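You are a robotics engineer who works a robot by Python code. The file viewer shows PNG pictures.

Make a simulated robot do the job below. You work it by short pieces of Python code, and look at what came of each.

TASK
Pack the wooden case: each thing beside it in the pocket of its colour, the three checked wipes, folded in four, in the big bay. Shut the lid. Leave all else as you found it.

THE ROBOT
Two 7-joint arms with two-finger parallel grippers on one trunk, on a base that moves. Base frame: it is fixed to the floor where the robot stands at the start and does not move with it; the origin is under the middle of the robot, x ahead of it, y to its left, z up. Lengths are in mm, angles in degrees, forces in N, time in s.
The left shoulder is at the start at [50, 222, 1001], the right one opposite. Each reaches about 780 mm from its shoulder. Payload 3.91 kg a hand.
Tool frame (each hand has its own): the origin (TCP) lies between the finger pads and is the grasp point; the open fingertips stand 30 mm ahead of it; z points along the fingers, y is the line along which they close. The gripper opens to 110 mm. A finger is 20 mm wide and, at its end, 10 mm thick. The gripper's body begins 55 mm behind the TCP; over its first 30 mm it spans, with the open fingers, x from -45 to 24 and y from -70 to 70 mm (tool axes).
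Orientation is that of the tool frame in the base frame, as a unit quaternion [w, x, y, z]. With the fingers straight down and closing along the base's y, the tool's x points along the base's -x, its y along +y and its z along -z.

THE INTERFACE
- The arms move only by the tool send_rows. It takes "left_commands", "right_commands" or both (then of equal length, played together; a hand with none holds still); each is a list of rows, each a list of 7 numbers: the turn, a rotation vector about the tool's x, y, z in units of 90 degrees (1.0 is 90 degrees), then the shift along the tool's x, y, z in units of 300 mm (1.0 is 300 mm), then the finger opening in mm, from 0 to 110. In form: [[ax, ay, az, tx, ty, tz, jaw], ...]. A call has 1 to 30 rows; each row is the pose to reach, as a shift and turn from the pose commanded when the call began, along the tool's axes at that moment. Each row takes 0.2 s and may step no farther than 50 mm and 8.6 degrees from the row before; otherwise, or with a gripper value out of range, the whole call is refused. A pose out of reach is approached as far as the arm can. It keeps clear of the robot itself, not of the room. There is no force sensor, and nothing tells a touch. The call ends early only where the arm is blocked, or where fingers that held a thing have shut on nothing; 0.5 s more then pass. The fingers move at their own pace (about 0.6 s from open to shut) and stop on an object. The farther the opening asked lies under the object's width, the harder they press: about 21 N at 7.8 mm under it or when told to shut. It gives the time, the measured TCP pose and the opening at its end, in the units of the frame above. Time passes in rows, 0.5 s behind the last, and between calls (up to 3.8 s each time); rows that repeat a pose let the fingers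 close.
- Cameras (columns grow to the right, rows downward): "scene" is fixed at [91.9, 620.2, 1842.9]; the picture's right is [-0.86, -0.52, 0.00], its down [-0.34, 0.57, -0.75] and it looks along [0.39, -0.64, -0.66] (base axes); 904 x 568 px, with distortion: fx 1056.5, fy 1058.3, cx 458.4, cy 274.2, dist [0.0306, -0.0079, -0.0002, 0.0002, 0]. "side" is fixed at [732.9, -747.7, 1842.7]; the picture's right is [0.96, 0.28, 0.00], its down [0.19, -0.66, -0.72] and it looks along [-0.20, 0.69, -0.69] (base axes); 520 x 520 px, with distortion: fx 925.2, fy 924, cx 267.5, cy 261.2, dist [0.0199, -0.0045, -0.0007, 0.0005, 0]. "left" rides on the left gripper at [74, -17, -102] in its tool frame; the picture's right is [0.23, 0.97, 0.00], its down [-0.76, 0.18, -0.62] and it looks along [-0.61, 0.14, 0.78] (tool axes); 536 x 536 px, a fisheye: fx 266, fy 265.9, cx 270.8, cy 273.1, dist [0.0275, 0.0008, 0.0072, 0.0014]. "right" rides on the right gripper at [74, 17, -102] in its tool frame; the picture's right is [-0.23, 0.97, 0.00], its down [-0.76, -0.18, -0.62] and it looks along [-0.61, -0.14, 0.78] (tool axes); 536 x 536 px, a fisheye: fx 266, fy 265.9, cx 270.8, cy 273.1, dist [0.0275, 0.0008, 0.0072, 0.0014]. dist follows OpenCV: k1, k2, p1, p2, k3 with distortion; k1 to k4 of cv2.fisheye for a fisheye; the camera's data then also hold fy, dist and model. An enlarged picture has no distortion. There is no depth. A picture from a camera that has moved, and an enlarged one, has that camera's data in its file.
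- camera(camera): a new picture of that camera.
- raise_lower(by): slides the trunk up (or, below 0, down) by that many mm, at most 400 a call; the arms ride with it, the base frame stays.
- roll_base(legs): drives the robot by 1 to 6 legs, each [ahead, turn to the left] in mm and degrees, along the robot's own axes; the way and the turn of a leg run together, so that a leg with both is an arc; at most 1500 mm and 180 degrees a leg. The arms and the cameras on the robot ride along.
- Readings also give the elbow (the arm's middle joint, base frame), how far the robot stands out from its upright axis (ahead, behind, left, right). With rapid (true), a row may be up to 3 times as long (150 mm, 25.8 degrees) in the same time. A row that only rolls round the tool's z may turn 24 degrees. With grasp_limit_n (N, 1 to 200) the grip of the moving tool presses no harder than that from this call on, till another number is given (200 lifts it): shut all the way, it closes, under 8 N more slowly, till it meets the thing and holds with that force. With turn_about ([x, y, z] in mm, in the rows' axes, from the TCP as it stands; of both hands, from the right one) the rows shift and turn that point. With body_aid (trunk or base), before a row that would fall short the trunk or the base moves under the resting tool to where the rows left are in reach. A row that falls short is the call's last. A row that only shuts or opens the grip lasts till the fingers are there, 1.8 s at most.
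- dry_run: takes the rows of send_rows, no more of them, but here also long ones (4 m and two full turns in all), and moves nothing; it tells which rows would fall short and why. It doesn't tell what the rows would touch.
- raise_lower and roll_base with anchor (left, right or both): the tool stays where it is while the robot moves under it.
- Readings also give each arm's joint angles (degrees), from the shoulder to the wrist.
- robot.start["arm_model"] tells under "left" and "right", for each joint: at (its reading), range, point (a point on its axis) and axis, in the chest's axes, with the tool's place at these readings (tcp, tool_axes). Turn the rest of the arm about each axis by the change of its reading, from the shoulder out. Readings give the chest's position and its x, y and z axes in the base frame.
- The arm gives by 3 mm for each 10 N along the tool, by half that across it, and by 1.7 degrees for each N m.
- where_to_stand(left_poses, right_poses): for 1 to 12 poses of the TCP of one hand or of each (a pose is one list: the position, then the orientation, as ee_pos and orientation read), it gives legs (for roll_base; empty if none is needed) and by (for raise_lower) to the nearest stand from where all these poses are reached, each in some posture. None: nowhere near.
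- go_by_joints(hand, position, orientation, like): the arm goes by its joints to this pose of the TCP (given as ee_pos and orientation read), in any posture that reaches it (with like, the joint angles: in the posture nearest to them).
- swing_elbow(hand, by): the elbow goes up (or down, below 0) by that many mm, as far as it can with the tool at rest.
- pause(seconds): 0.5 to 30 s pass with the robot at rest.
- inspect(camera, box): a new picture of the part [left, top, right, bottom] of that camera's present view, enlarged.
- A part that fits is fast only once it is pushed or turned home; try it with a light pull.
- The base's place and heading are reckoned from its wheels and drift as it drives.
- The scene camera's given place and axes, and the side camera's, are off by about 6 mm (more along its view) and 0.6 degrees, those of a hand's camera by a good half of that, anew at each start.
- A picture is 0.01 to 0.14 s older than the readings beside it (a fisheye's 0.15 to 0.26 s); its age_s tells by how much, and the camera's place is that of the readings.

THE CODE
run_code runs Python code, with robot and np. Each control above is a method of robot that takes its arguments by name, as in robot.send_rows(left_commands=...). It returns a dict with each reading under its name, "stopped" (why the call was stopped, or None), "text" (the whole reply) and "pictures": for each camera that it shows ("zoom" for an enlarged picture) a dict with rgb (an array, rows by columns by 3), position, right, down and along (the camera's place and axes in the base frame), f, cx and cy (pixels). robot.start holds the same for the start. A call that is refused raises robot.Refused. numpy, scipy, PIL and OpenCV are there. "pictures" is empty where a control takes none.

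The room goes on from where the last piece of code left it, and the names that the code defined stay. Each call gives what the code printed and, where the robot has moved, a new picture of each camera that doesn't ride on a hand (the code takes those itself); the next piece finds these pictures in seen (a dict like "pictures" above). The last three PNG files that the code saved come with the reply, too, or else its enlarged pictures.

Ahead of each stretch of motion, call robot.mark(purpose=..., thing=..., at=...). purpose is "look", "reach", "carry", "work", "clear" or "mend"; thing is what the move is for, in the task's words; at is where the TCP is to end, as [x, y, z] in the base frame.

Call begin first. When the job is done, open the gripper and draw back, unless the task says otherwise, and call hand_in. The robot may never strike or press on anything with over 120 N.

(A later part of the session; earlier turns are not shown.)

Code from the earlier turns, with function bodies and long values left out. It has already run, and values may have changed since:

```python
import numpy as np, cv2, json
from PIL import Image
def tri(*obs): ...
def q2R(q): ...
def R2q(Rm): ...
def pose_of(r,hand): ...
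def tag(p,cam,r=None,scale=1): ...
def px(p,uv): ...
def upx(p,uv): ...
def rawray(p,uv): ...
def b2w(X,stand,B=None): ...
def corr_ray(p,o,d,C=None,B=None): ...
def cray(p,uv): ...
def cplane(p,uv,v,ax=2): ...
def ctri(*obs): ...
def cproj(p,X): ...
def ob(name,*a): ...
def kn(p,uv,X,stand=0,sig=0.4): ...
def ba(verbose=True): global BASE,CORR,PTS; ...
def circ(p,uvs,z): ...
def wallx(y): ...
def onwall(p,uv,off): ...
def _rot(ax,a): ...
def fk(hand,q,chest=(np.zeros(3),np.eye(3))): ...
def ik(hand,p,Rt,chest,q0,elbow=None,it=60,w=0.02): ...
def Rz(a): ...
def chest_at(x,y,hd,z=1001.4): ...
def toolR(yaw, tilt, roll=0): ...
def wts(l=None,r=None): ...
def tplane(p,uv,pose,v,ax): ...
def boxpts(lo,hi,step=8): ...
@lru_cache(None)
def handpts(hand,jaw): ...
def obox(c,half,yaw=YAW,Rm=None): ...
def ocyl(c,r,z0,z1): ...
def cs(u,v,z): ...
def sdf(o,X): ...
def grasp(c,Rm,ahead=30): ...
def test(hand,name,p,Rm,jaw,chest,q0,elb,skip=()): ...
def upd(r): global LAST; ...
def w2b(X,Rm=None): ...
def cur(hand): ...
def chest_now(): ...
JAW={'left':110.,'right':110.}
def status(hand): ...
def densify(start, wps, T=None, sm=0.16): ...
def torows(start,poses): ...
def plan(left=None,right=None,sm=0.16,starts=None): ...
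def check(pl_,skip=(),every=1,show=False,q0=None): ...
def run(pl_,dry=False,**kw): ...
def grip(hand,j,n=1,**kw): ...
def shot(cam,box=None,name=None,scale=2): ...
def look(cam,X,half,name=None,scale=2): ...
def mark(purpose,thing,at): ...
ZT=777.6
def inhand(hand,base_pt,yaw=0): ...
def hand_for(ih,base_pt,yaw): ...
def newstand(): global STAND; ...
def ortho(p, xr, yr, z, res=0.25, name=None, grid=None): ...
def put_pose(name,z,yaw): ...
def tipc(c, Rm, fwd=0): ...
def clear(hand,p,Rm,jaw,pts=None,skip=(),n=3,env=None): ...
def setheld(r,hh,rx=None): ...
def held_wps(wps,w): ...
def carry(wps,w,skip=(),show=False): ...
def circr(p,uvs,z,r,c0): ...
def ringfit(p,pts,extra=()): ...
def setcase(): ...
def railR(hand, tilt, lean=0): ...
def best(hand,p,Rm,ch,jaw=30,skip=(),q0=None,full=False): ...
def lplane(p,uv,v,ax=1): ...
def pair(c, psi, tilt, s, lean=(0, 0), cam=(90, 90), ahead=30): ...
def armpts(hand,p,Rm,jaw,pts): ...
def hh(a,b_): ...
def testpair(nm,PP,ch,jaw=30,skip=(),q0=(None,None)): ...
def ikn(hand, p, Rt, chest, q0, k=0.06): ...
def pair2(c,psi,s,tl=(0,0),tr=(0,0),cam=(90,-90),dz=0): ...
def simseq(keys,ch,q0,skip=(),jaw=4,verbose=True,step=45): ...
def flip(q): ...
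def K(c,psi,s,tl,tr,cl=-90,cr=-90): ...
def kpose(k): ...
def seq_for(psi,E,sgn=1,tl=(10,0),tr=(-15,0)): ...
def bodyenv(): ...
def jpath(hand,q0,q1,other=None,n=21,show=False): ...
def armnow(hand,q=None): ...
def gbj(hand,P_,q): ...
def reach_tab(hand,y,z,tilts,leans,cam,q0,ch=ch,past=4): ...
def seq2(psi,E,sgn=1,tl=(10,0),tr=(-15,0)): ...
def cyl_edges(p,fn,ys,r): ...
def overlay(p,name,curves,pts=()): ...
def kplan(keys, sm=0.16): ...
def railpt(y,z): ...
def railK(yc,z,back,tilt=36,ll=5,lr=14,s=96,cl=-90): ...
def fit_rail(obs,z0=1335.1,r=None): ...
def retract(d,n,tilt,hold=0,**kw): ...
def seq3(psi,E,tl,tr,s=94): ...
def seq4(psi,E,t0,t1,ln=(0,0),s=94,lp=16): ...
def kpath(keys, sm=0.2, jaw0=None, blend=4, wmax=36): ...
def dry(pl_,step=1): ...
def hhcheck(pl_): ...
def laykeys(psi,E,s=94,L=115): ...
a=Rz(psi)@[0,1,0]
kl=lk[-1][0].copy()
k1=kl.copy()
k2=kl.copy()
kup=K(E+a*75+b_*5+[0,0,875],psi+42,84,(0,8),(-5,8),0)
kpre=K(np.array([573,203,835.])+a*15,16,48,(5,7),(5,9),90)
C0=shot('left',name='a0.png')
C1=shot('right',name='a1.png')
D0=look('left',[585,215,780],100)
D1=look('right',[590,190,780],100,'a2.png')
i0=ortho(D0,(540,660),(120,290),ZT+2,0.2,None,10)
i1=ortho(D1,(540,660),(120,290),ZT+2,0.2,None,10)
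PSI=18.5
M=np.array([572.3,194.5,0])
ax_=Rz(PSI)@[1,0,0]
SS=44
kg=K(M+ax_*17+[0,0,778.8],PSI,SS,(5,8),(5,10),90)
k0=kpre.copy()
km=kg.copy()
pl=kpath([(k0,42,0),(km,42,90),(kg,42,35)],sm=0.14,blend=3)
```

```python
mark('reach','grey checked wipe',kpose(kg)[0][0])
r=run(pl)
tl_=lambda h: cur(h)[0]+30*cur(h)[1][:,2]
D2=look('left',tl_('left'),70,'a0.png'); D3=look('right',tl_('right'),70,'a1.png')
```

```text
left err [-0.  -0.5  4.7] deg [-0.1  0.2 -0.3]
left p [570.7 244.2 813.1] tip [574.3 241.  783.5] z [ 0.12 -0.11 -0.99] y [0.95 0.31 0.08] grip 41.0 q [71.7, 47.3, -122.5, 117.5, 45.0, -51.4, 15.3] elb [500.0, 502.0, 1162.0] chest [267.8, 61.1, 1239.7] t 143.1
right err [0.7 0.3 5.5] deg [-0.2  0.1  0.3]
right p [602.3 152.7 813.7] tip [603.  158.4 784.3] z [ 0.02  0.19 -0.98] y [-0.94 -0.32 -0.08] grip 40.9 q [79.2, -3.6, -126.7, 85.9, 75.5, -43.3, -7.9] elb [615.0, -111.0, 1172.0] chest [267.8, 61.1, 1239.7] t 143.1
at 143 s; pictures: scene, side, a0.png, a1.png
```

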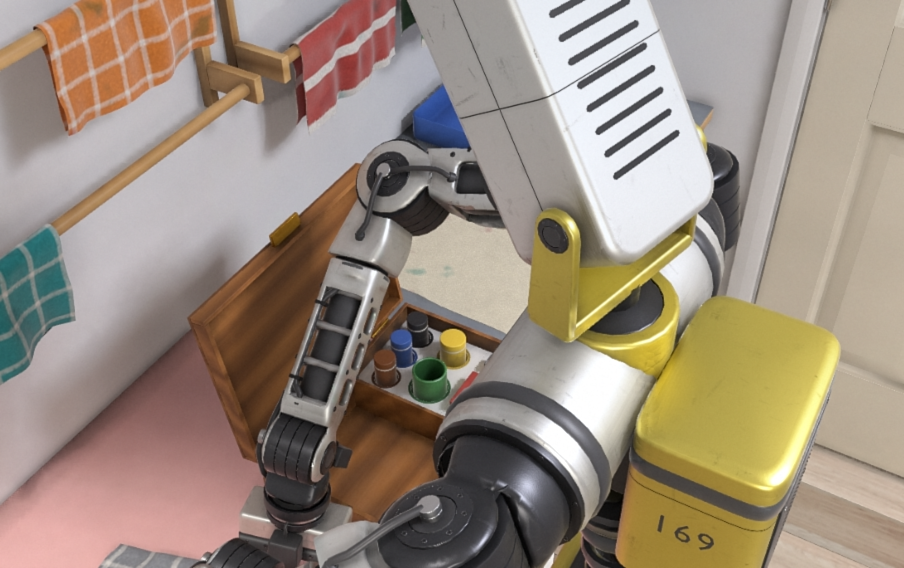

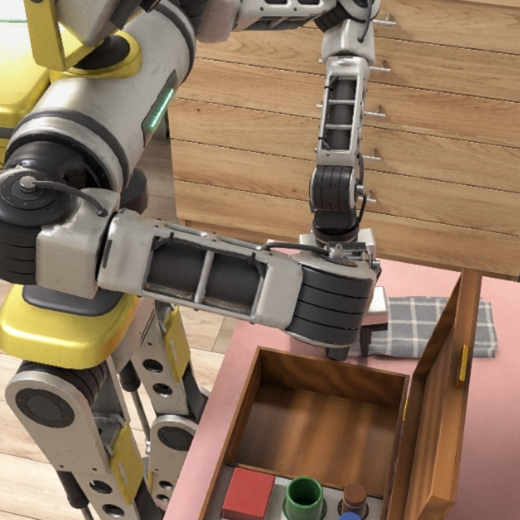

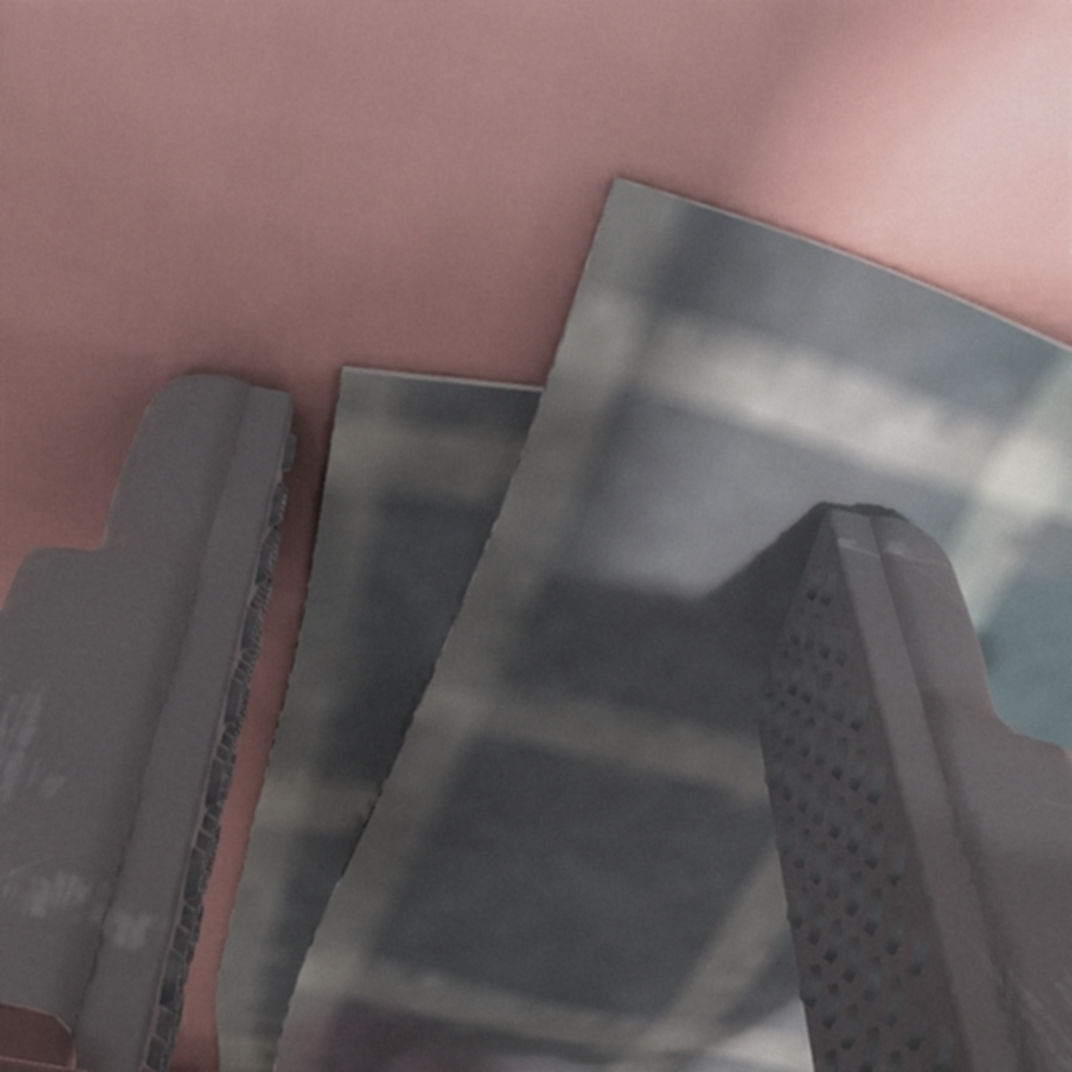

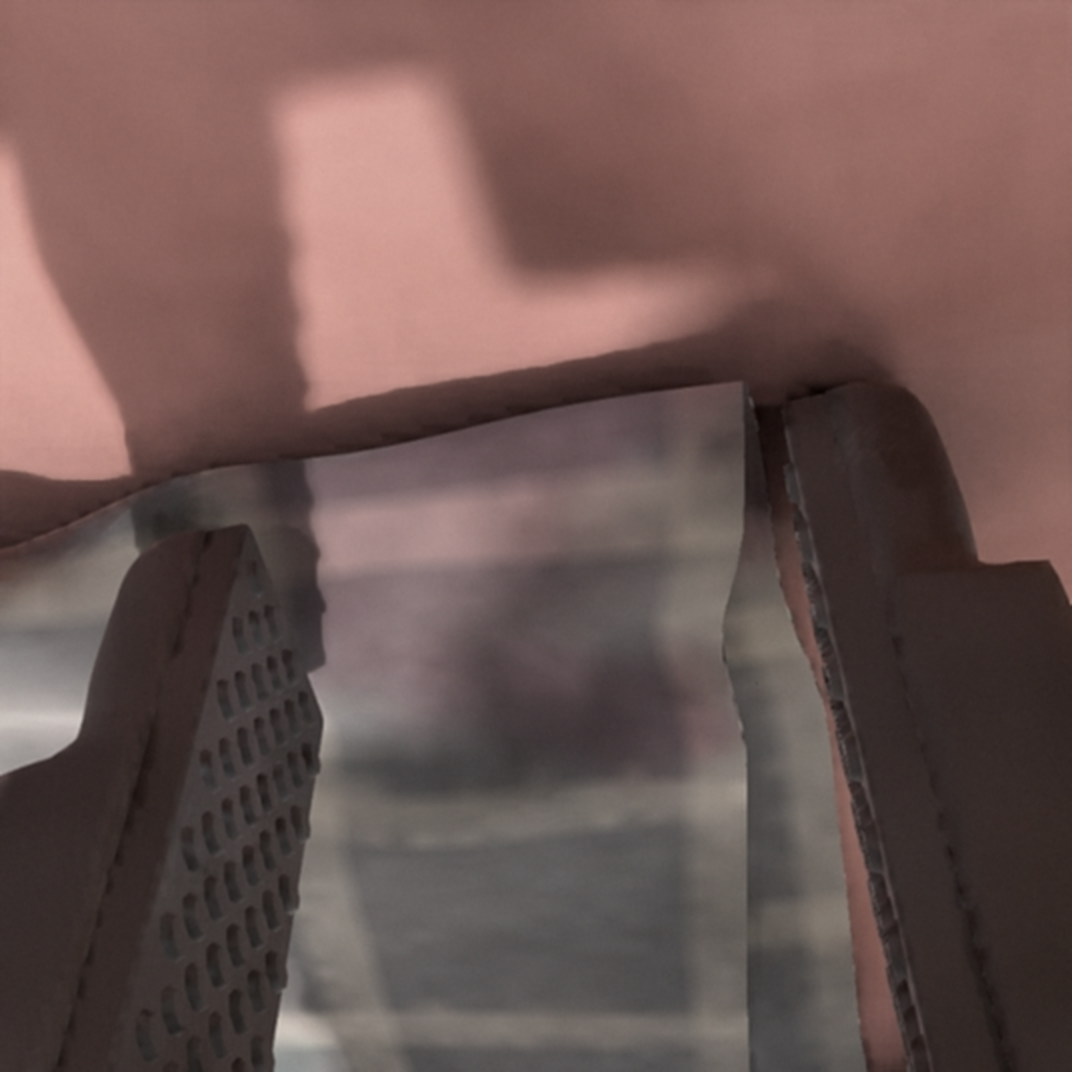

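```python
ZF=780.3   # table top as the fingertips meet it
def scoop(psi,ease,jaws=(42,33,24,15,0,0),sh=(1.5,6,10.5,15,19,19),dt=(0,1,2,3,3,3),dz=(0,0,-0.3,-0.6,-0.8,-0.8)):
    a=Rz(psi)@[1,0,0]; b_=Rz(psi)@[0,1,0]; S0={h:cur(h)+(JAW[h],) for h in('left','right')}; out={}
    for h in S0:
        p,Rm,_=S0[h]; tip=p+30*Rm[:,2]; out[h]=[]
        for j,s,t,z in zip(jaws,sh,dt,dz):
            R2=_rot(b_,-np.radians(t))@Rm; out[h].append((tip+a*s+[0,0,ease[h]+z]-30*R2[:,2],R2,float(j)))
    return S0,out
mark('work','grey checked wipe',cur('left')[0]+ax_*19)
r=run(scoop(PSI,{'left':2.8,'right':3.5}))
D2=look('left',tl_('left'),70,'a0.png'); D3=look('right',tl_('right'),70,'a1.png')
```

```text
left err [ 0.4 -0.2 -2.8] deg [-0.3 -0.2  0.3]
left p [587.6 249.6 812.1] tip [592.9 246.8 782.7] z [ 0.17 -0.09 -0.98] y [0.94 0.32 0.14] grip 0.0 q [71.5, 47.4, -121.8, 116.2, 42.1, -51.5, 16.0] elb [499.0, 502.0, 1161.0] chest [268.3, 61.1, 1239.1] t 144.7
right err [-0.4  0.2 -3.5] deg [ 0.4 -0.1  0.1]
right p [618.5 158.5 812.7] tip [620.6 164.8 783.5] z [ 0.07  0.21 -0.97] y [-0.94 -0.32 -0.14] grip 2.9 q [79.1, -4.0, -126.8, 84.2, 72.5, -42.2, -7.1] elb [615.0, -109.0, 1171.0] chest [268.3, 61.1, 1239.1] t 144.7
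at 145 s; pictures: scene, side, a0.png, a1.png
```

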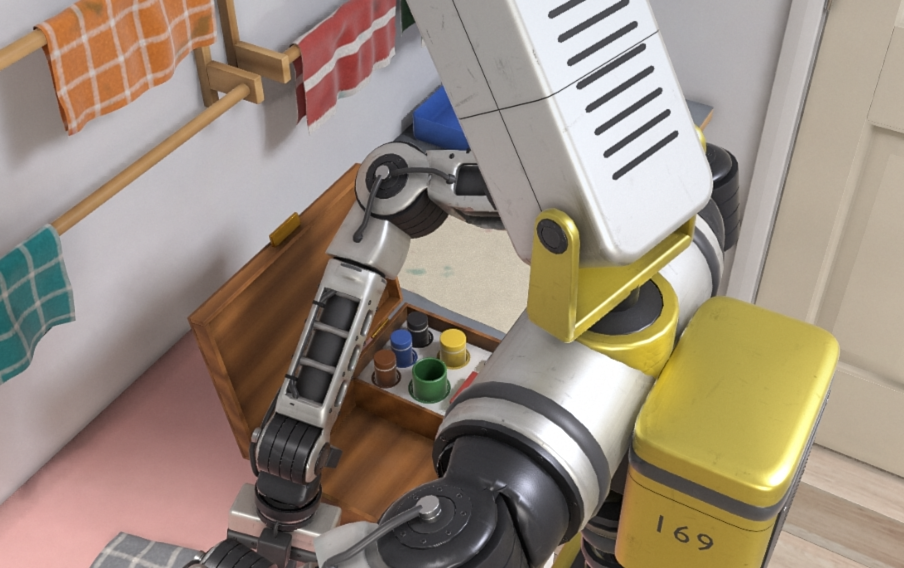

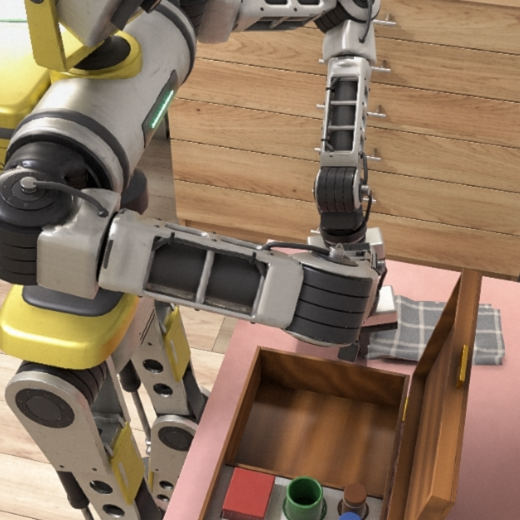

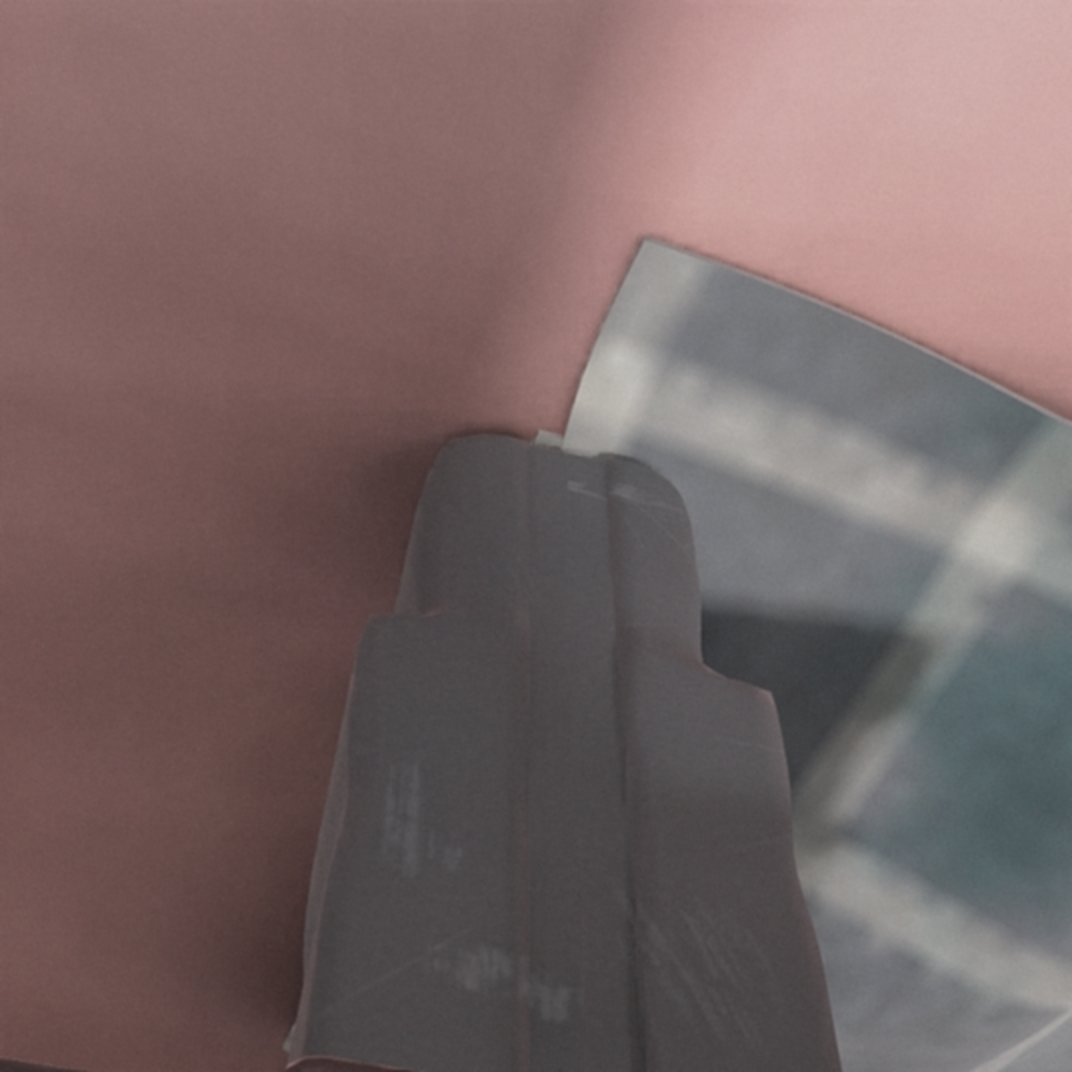

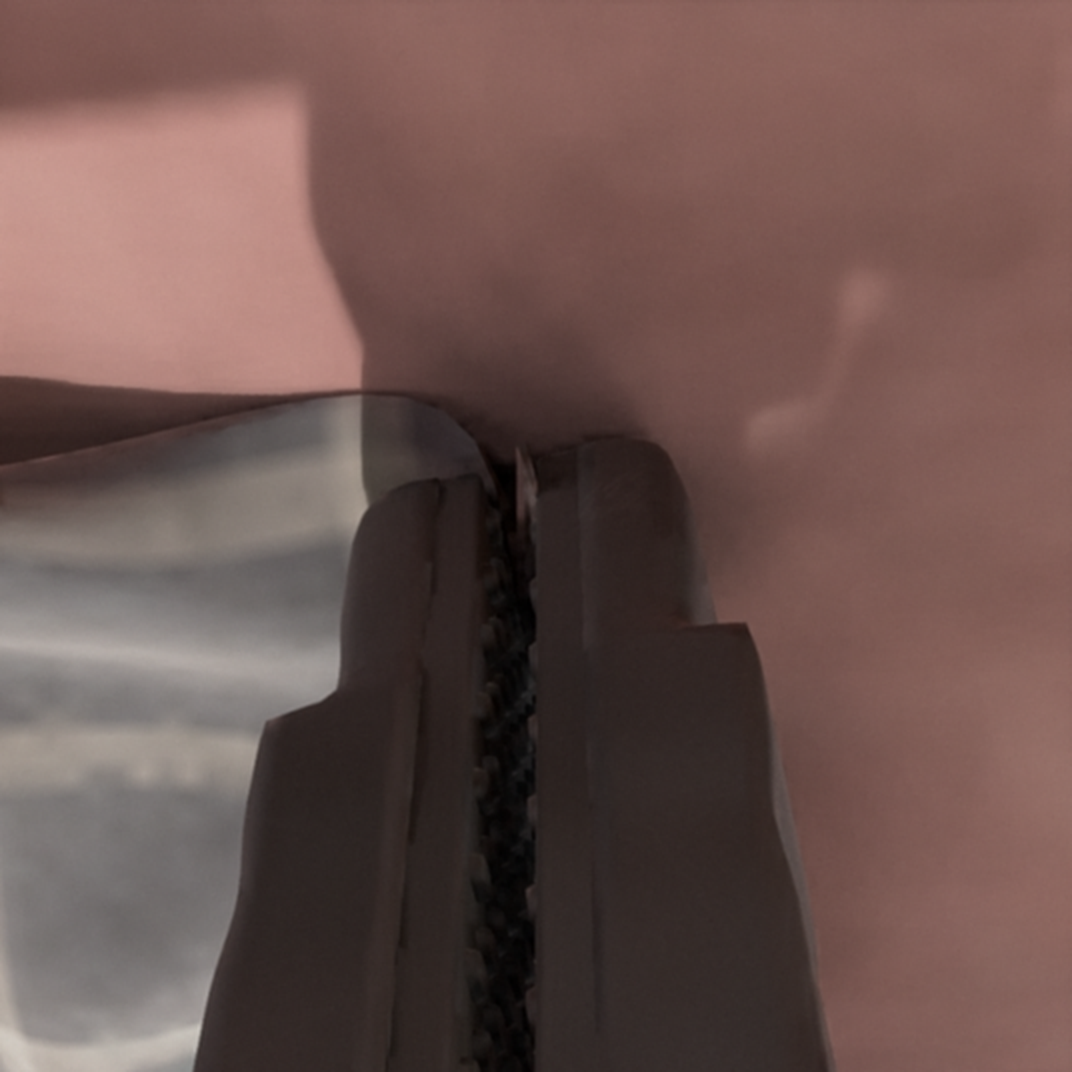

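```python
for h in ('left','right'): status(h)
C0=shot('left',name='a0.png'); C1=shot('right',name='a1.png')
Image.fromarray(ortho(C0,(560,860),(120,340),ZF+1.5,0.3,None,20)).save('a2.png')
```

```text
left p [587.6 249.6 812.1] tip [592.9 246.8 782.7] z [ 0.17 -0.09 -0.98] y [0.94 0.32 0.14] grip 0.0 q [71.5, 47.4, -121.8, 116.2, 42.1, -51.5, 16.0] elb [499.0, 502.0, 1161.0] chest [268.3, 61.1, 1239.1] t 144.7
right p [618.5 158.5 812.7] tip [620.6 164.8 783.5] z [ 0.07  0.21 -0.97] y [-0.94 -0.32 -0.14] grip 2.9 q [79.1, -4.0, -126.8, 84.2, 72.5, -42.2, -7.1] elb [615.0, -109.0, 1171.0] chest [268.3, 61.1, 1239.1] t 144.7
at 145 s; pictures: a0.png, a1.png, a2.png
```

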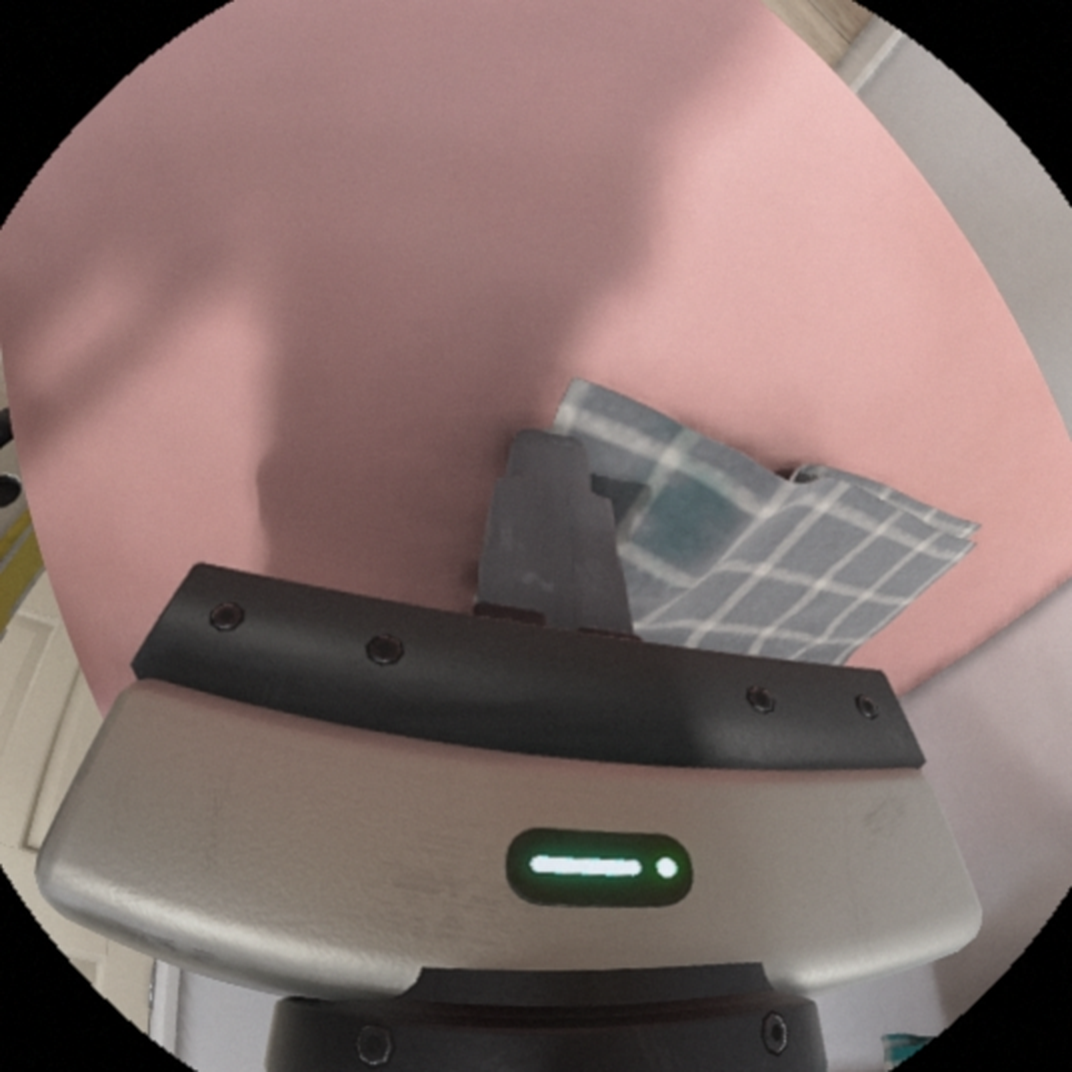

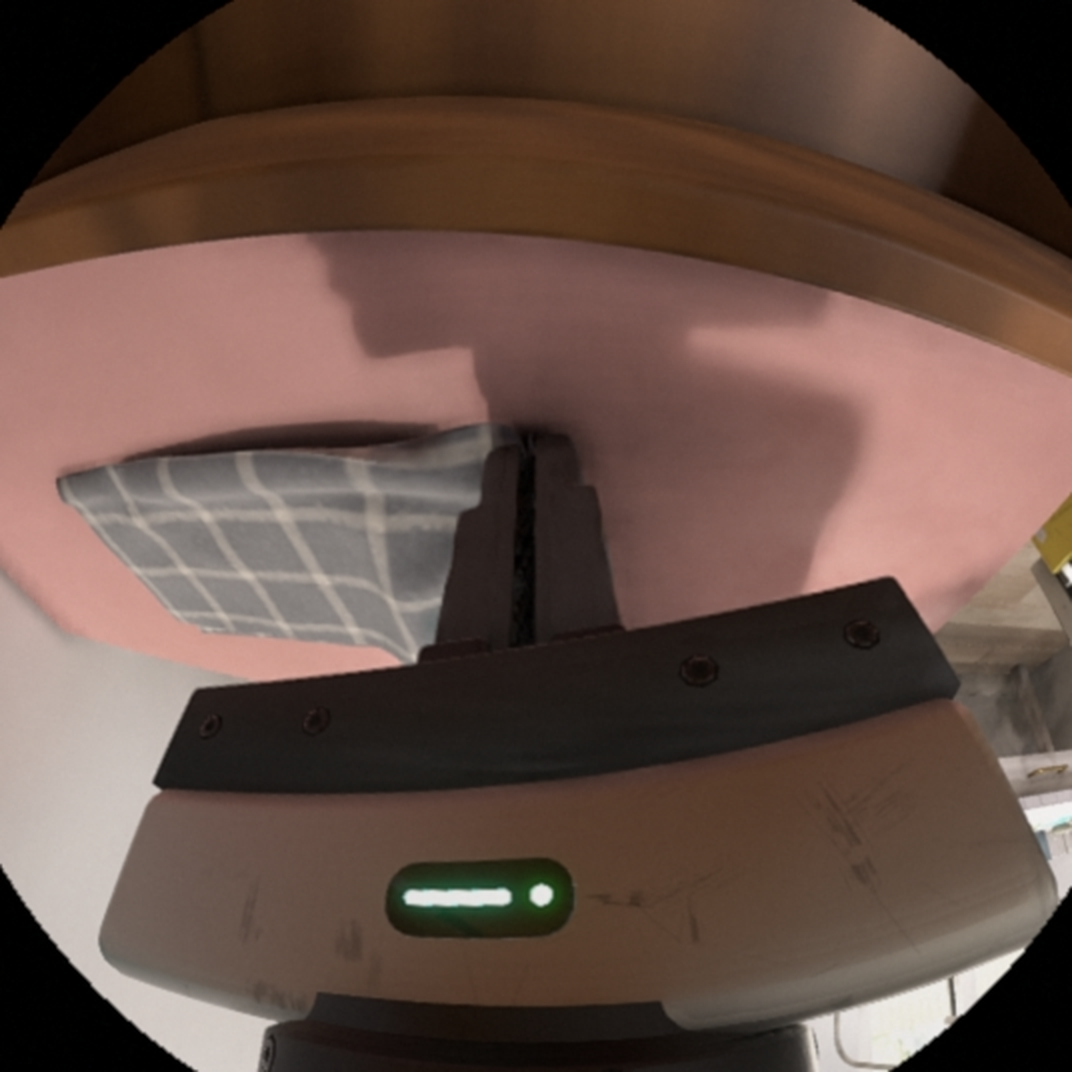

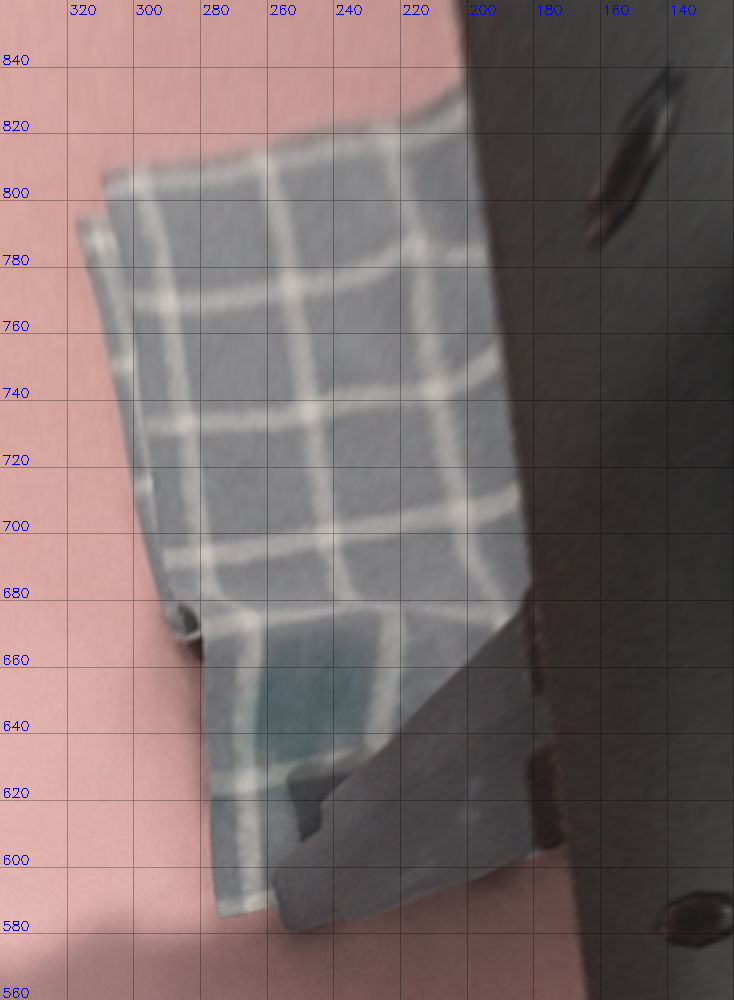

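```python
def side_pose(hand,tip,psi,tilt,lean):
    sg=1 if hand=='left' else -1
    Rm=toolR(psi,tilt,0)@_rot([1,0,0],np.radians(sg*lean))@Rz(90*sg); return np.array(tip,float)-30*Rm[:,2],Rm
t0=tl_('left'); PSL=16.; a=Rz(PSL)@[1,0,0]; b_=Rz(PSL)@[0,1,0]
tg=t0+a*15-b_*3; tg[2]=795
p1,R1=side_pose('left',t0+[0,0,10],PSI,7,8); p2,R2=side_pose('left',tg,PSL,2.2,6.5)
pl=plan(left=[(p1,R1,8,50),(p2,R2,42,50)],sm=0.1); run(pl,dry=True)
mark('mend','grey checked wipe',p2-[0,0,12])
r=run(pl)
D2=look('left',tl_('left')-[0,20,10],90,'a0.png'); D3=look('right',tl_('right'),40,'a1.png')
```

```text
every row is in reach
left err [-0.9  0.8 -1.9] deg [0.  0.1 0.2]
left p [605.2 251.7 822.9] tip [607.2 248.8 793.1] z [ 0.07 -0.1  -0.99] y [0.96 0.28 0.04] grip 42.1 q [76.6, 45.5, -121.9, 111.4, 59.3, -50.3, 2.9] elb [512.0, 495.0, 1178.0] chest [268.6, 61.3, 1239.2] t 145.8
at 146 s; pictures: scene, side, a0.png, a1.png
```

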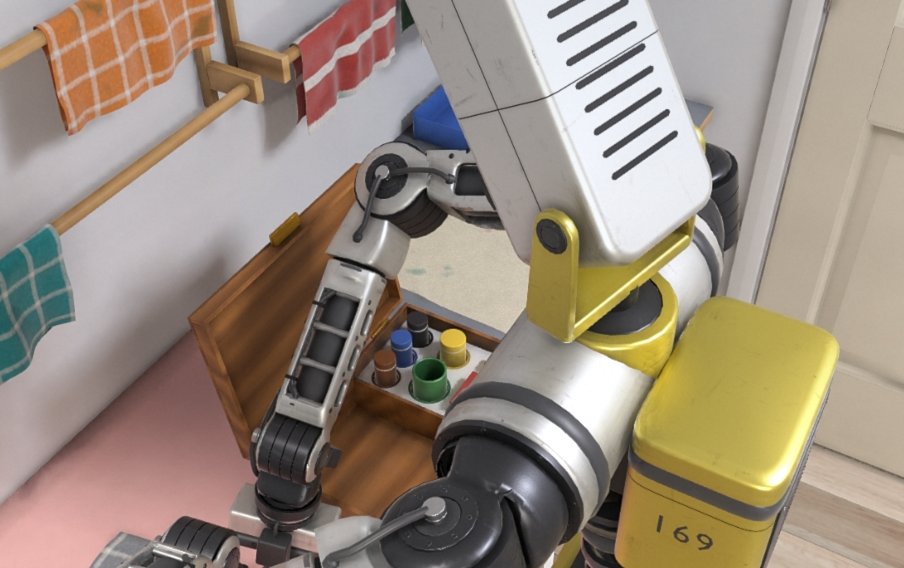

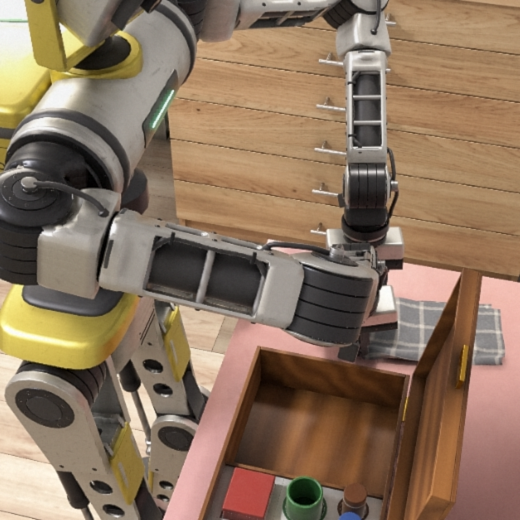

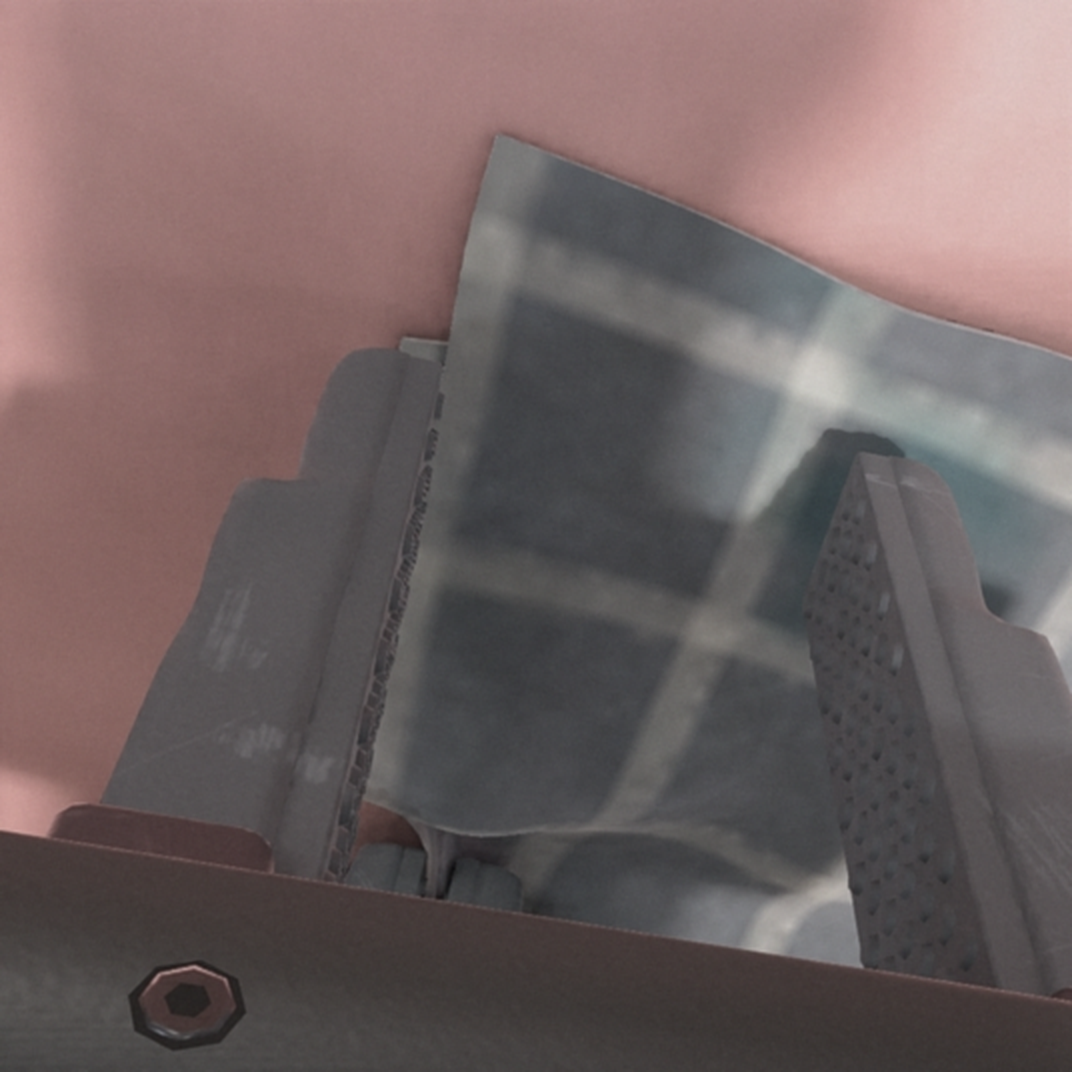

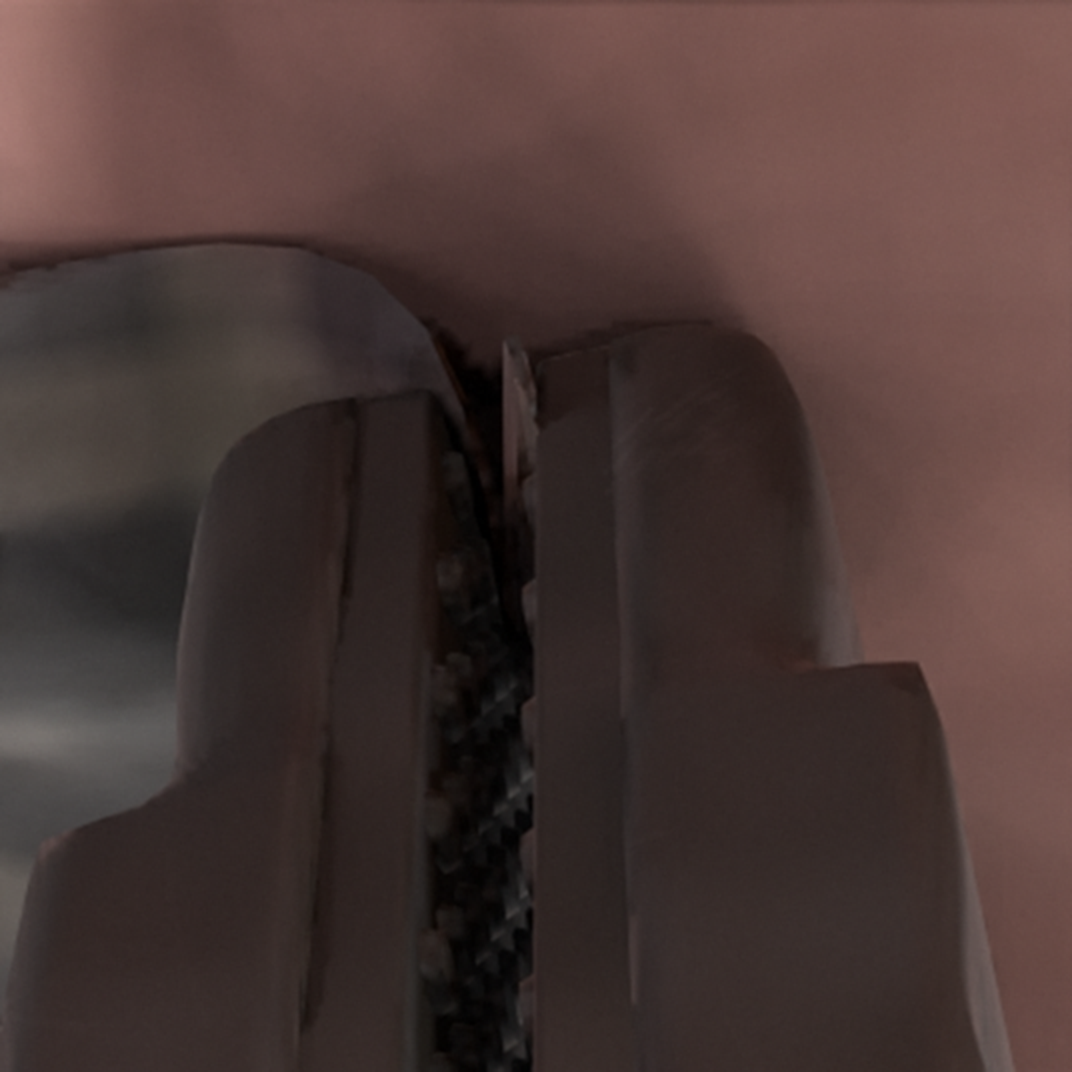

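```python
for z in (779,781): print([cplane(D2,uv,z).round(1) for uv in [(401,337),(447,343),(498,134),(436,430),(365,800)]])
D4=look('left',tl_('right')+[0,25,0],45,'a0.png')
```

```text
[array([580.9, 245.7, 779. ]), array([585.5, 247.4, 779. ]), array([580.5, 270.6, 779. ]), array([588.9, 236.6, 779. ]), array([605.4, 173.4, 779. ])]
[array([580.6, 246.9, 781. ]), array([585.1, 248.6, 781. ]), array([580.3, 271.4, 781. ]), array([588.5, 238. , 781. ]), array([604.8, 175.7, 781. ])]
at 146 s; pictures: a0.png
```

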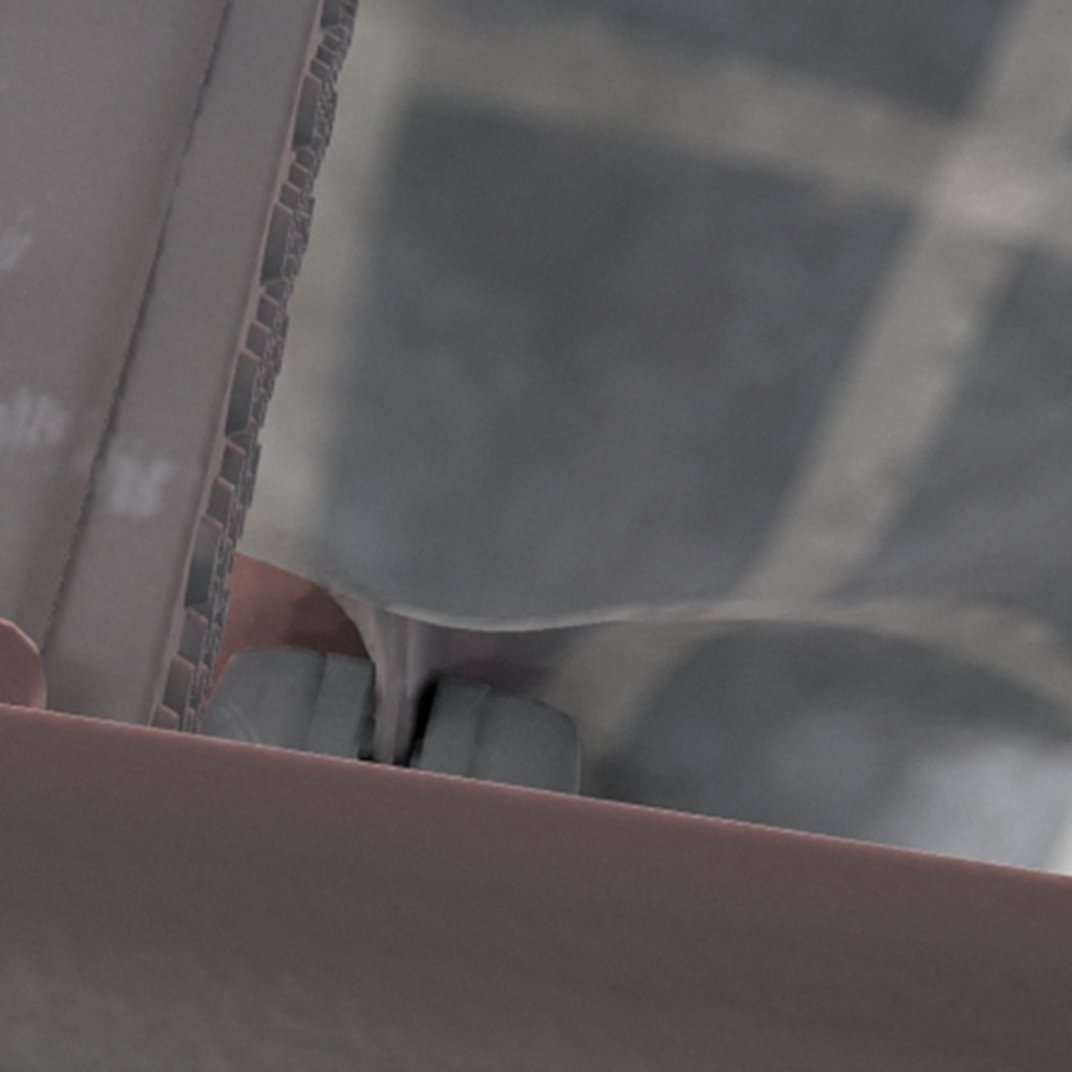

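```python
PSL=18.; a=Rz(PSL)@[1,0,0]; b_=Rz(PSL)@[0,1,0]
tg=np.array([580.8,246.2,779.8])-b_*11.5+a*14
p1,R1=side_pose('left',tg+[0,0,9],PSL,2.2,6.5); p2,R2=side_pose('left',tg,PSL,2.2,6.5)
pl=plan(left=[(p1,R1,34,40),(p2,R2,34,30)],sm=0.1)
mark('mend','grey checked wipe',p2)
r=run(pl)
D2=look('left',tl_('left'),70,'a0.png')
```

```text
left err [-0.1 -0.9  2. ] deg [ 0.  -0.1 -0.5]
left p [595.4 241.6 811.6] tip [597.6 238.7 781.8] z [ 0.07 -0.1  -0.99] y [0.95 0.3  0.04] grip 32.0 q [74.8, 43.5, -122.8, 111.5, 55.5, -50.0, 8.6] elb [517.0, 488.0, 1169.0] chest [268.3, 61.1, 1238.9] t 147.7
at 148 s; pictures: scene, side, a0.png
```

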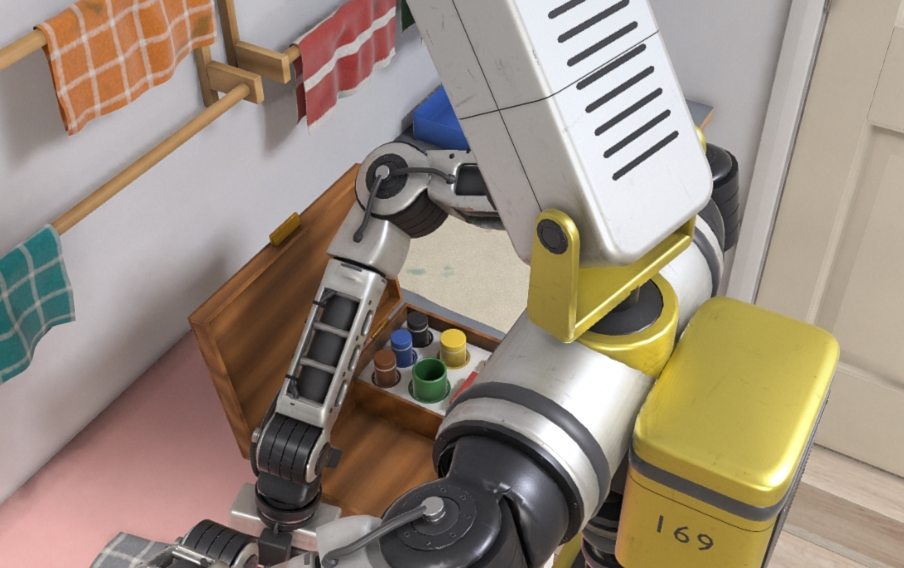

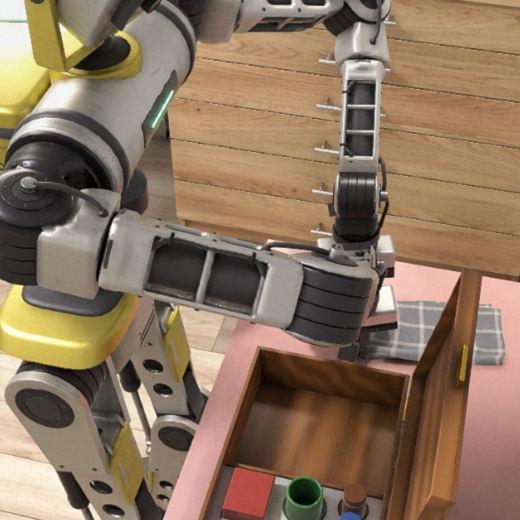

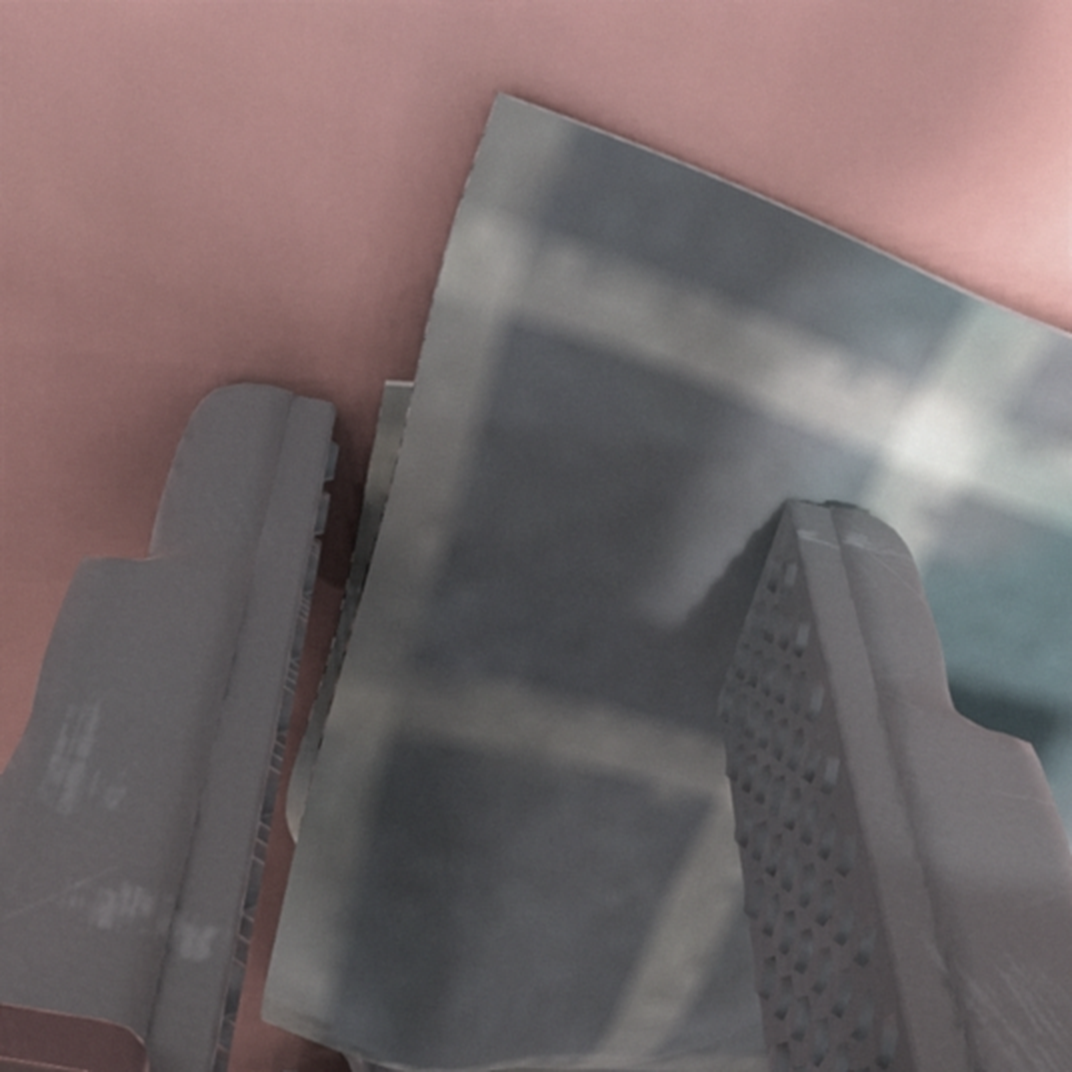

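```python
def scoop(hands,psi,jaws,sh,dt,dz):
    a=Rz(psi)@[1,0,0]; b_=Rz(psi)@[0,1,0]; S0={h:cur(h)+(JAW[h],) for h in hands}; out={}
    for h in S0:
        p,Rm,_=S0[h]; tip=p+30*Rm[:,2]; out[h]=[]
        for j,s,t,z in zip(jaws,sh,dt,dz):
            R2=_rot(b_,-np.radians(t))@Rm; out[h].append((tip+a*s+[0,0,z]-30*R2[:,2],R2,float(j)))
    return S0,out
r=run(scoop(['left'],PSL,(27,20,13,0,0),(3.5,7,10.5,14,14),(-0.5,-0.5,-0.5,-0.5,-0.5),(0,0,0,0,0)))
D2=look('left',tl_('left'),70,'a0.png')
```

```text
left err [-0.3 -1.3  0.5] deg [ 0.3 -0.  -0. ]
left p [608.7 244.7 812.1] tip [610.6 241.9 782.3] z [ 0.07 -0.09 -0.99] y [0.95 0.3  0.03] grip 2.3 q [75.6, 42.9, -122.4, 108.9, 59.1, -49.4, 5.2] elb [520.0, 485.0, 1172.0] chest [268.2, 61.0, 1239.0] t 148.9
at 149 s; pictures: scene, side, a0.png
```

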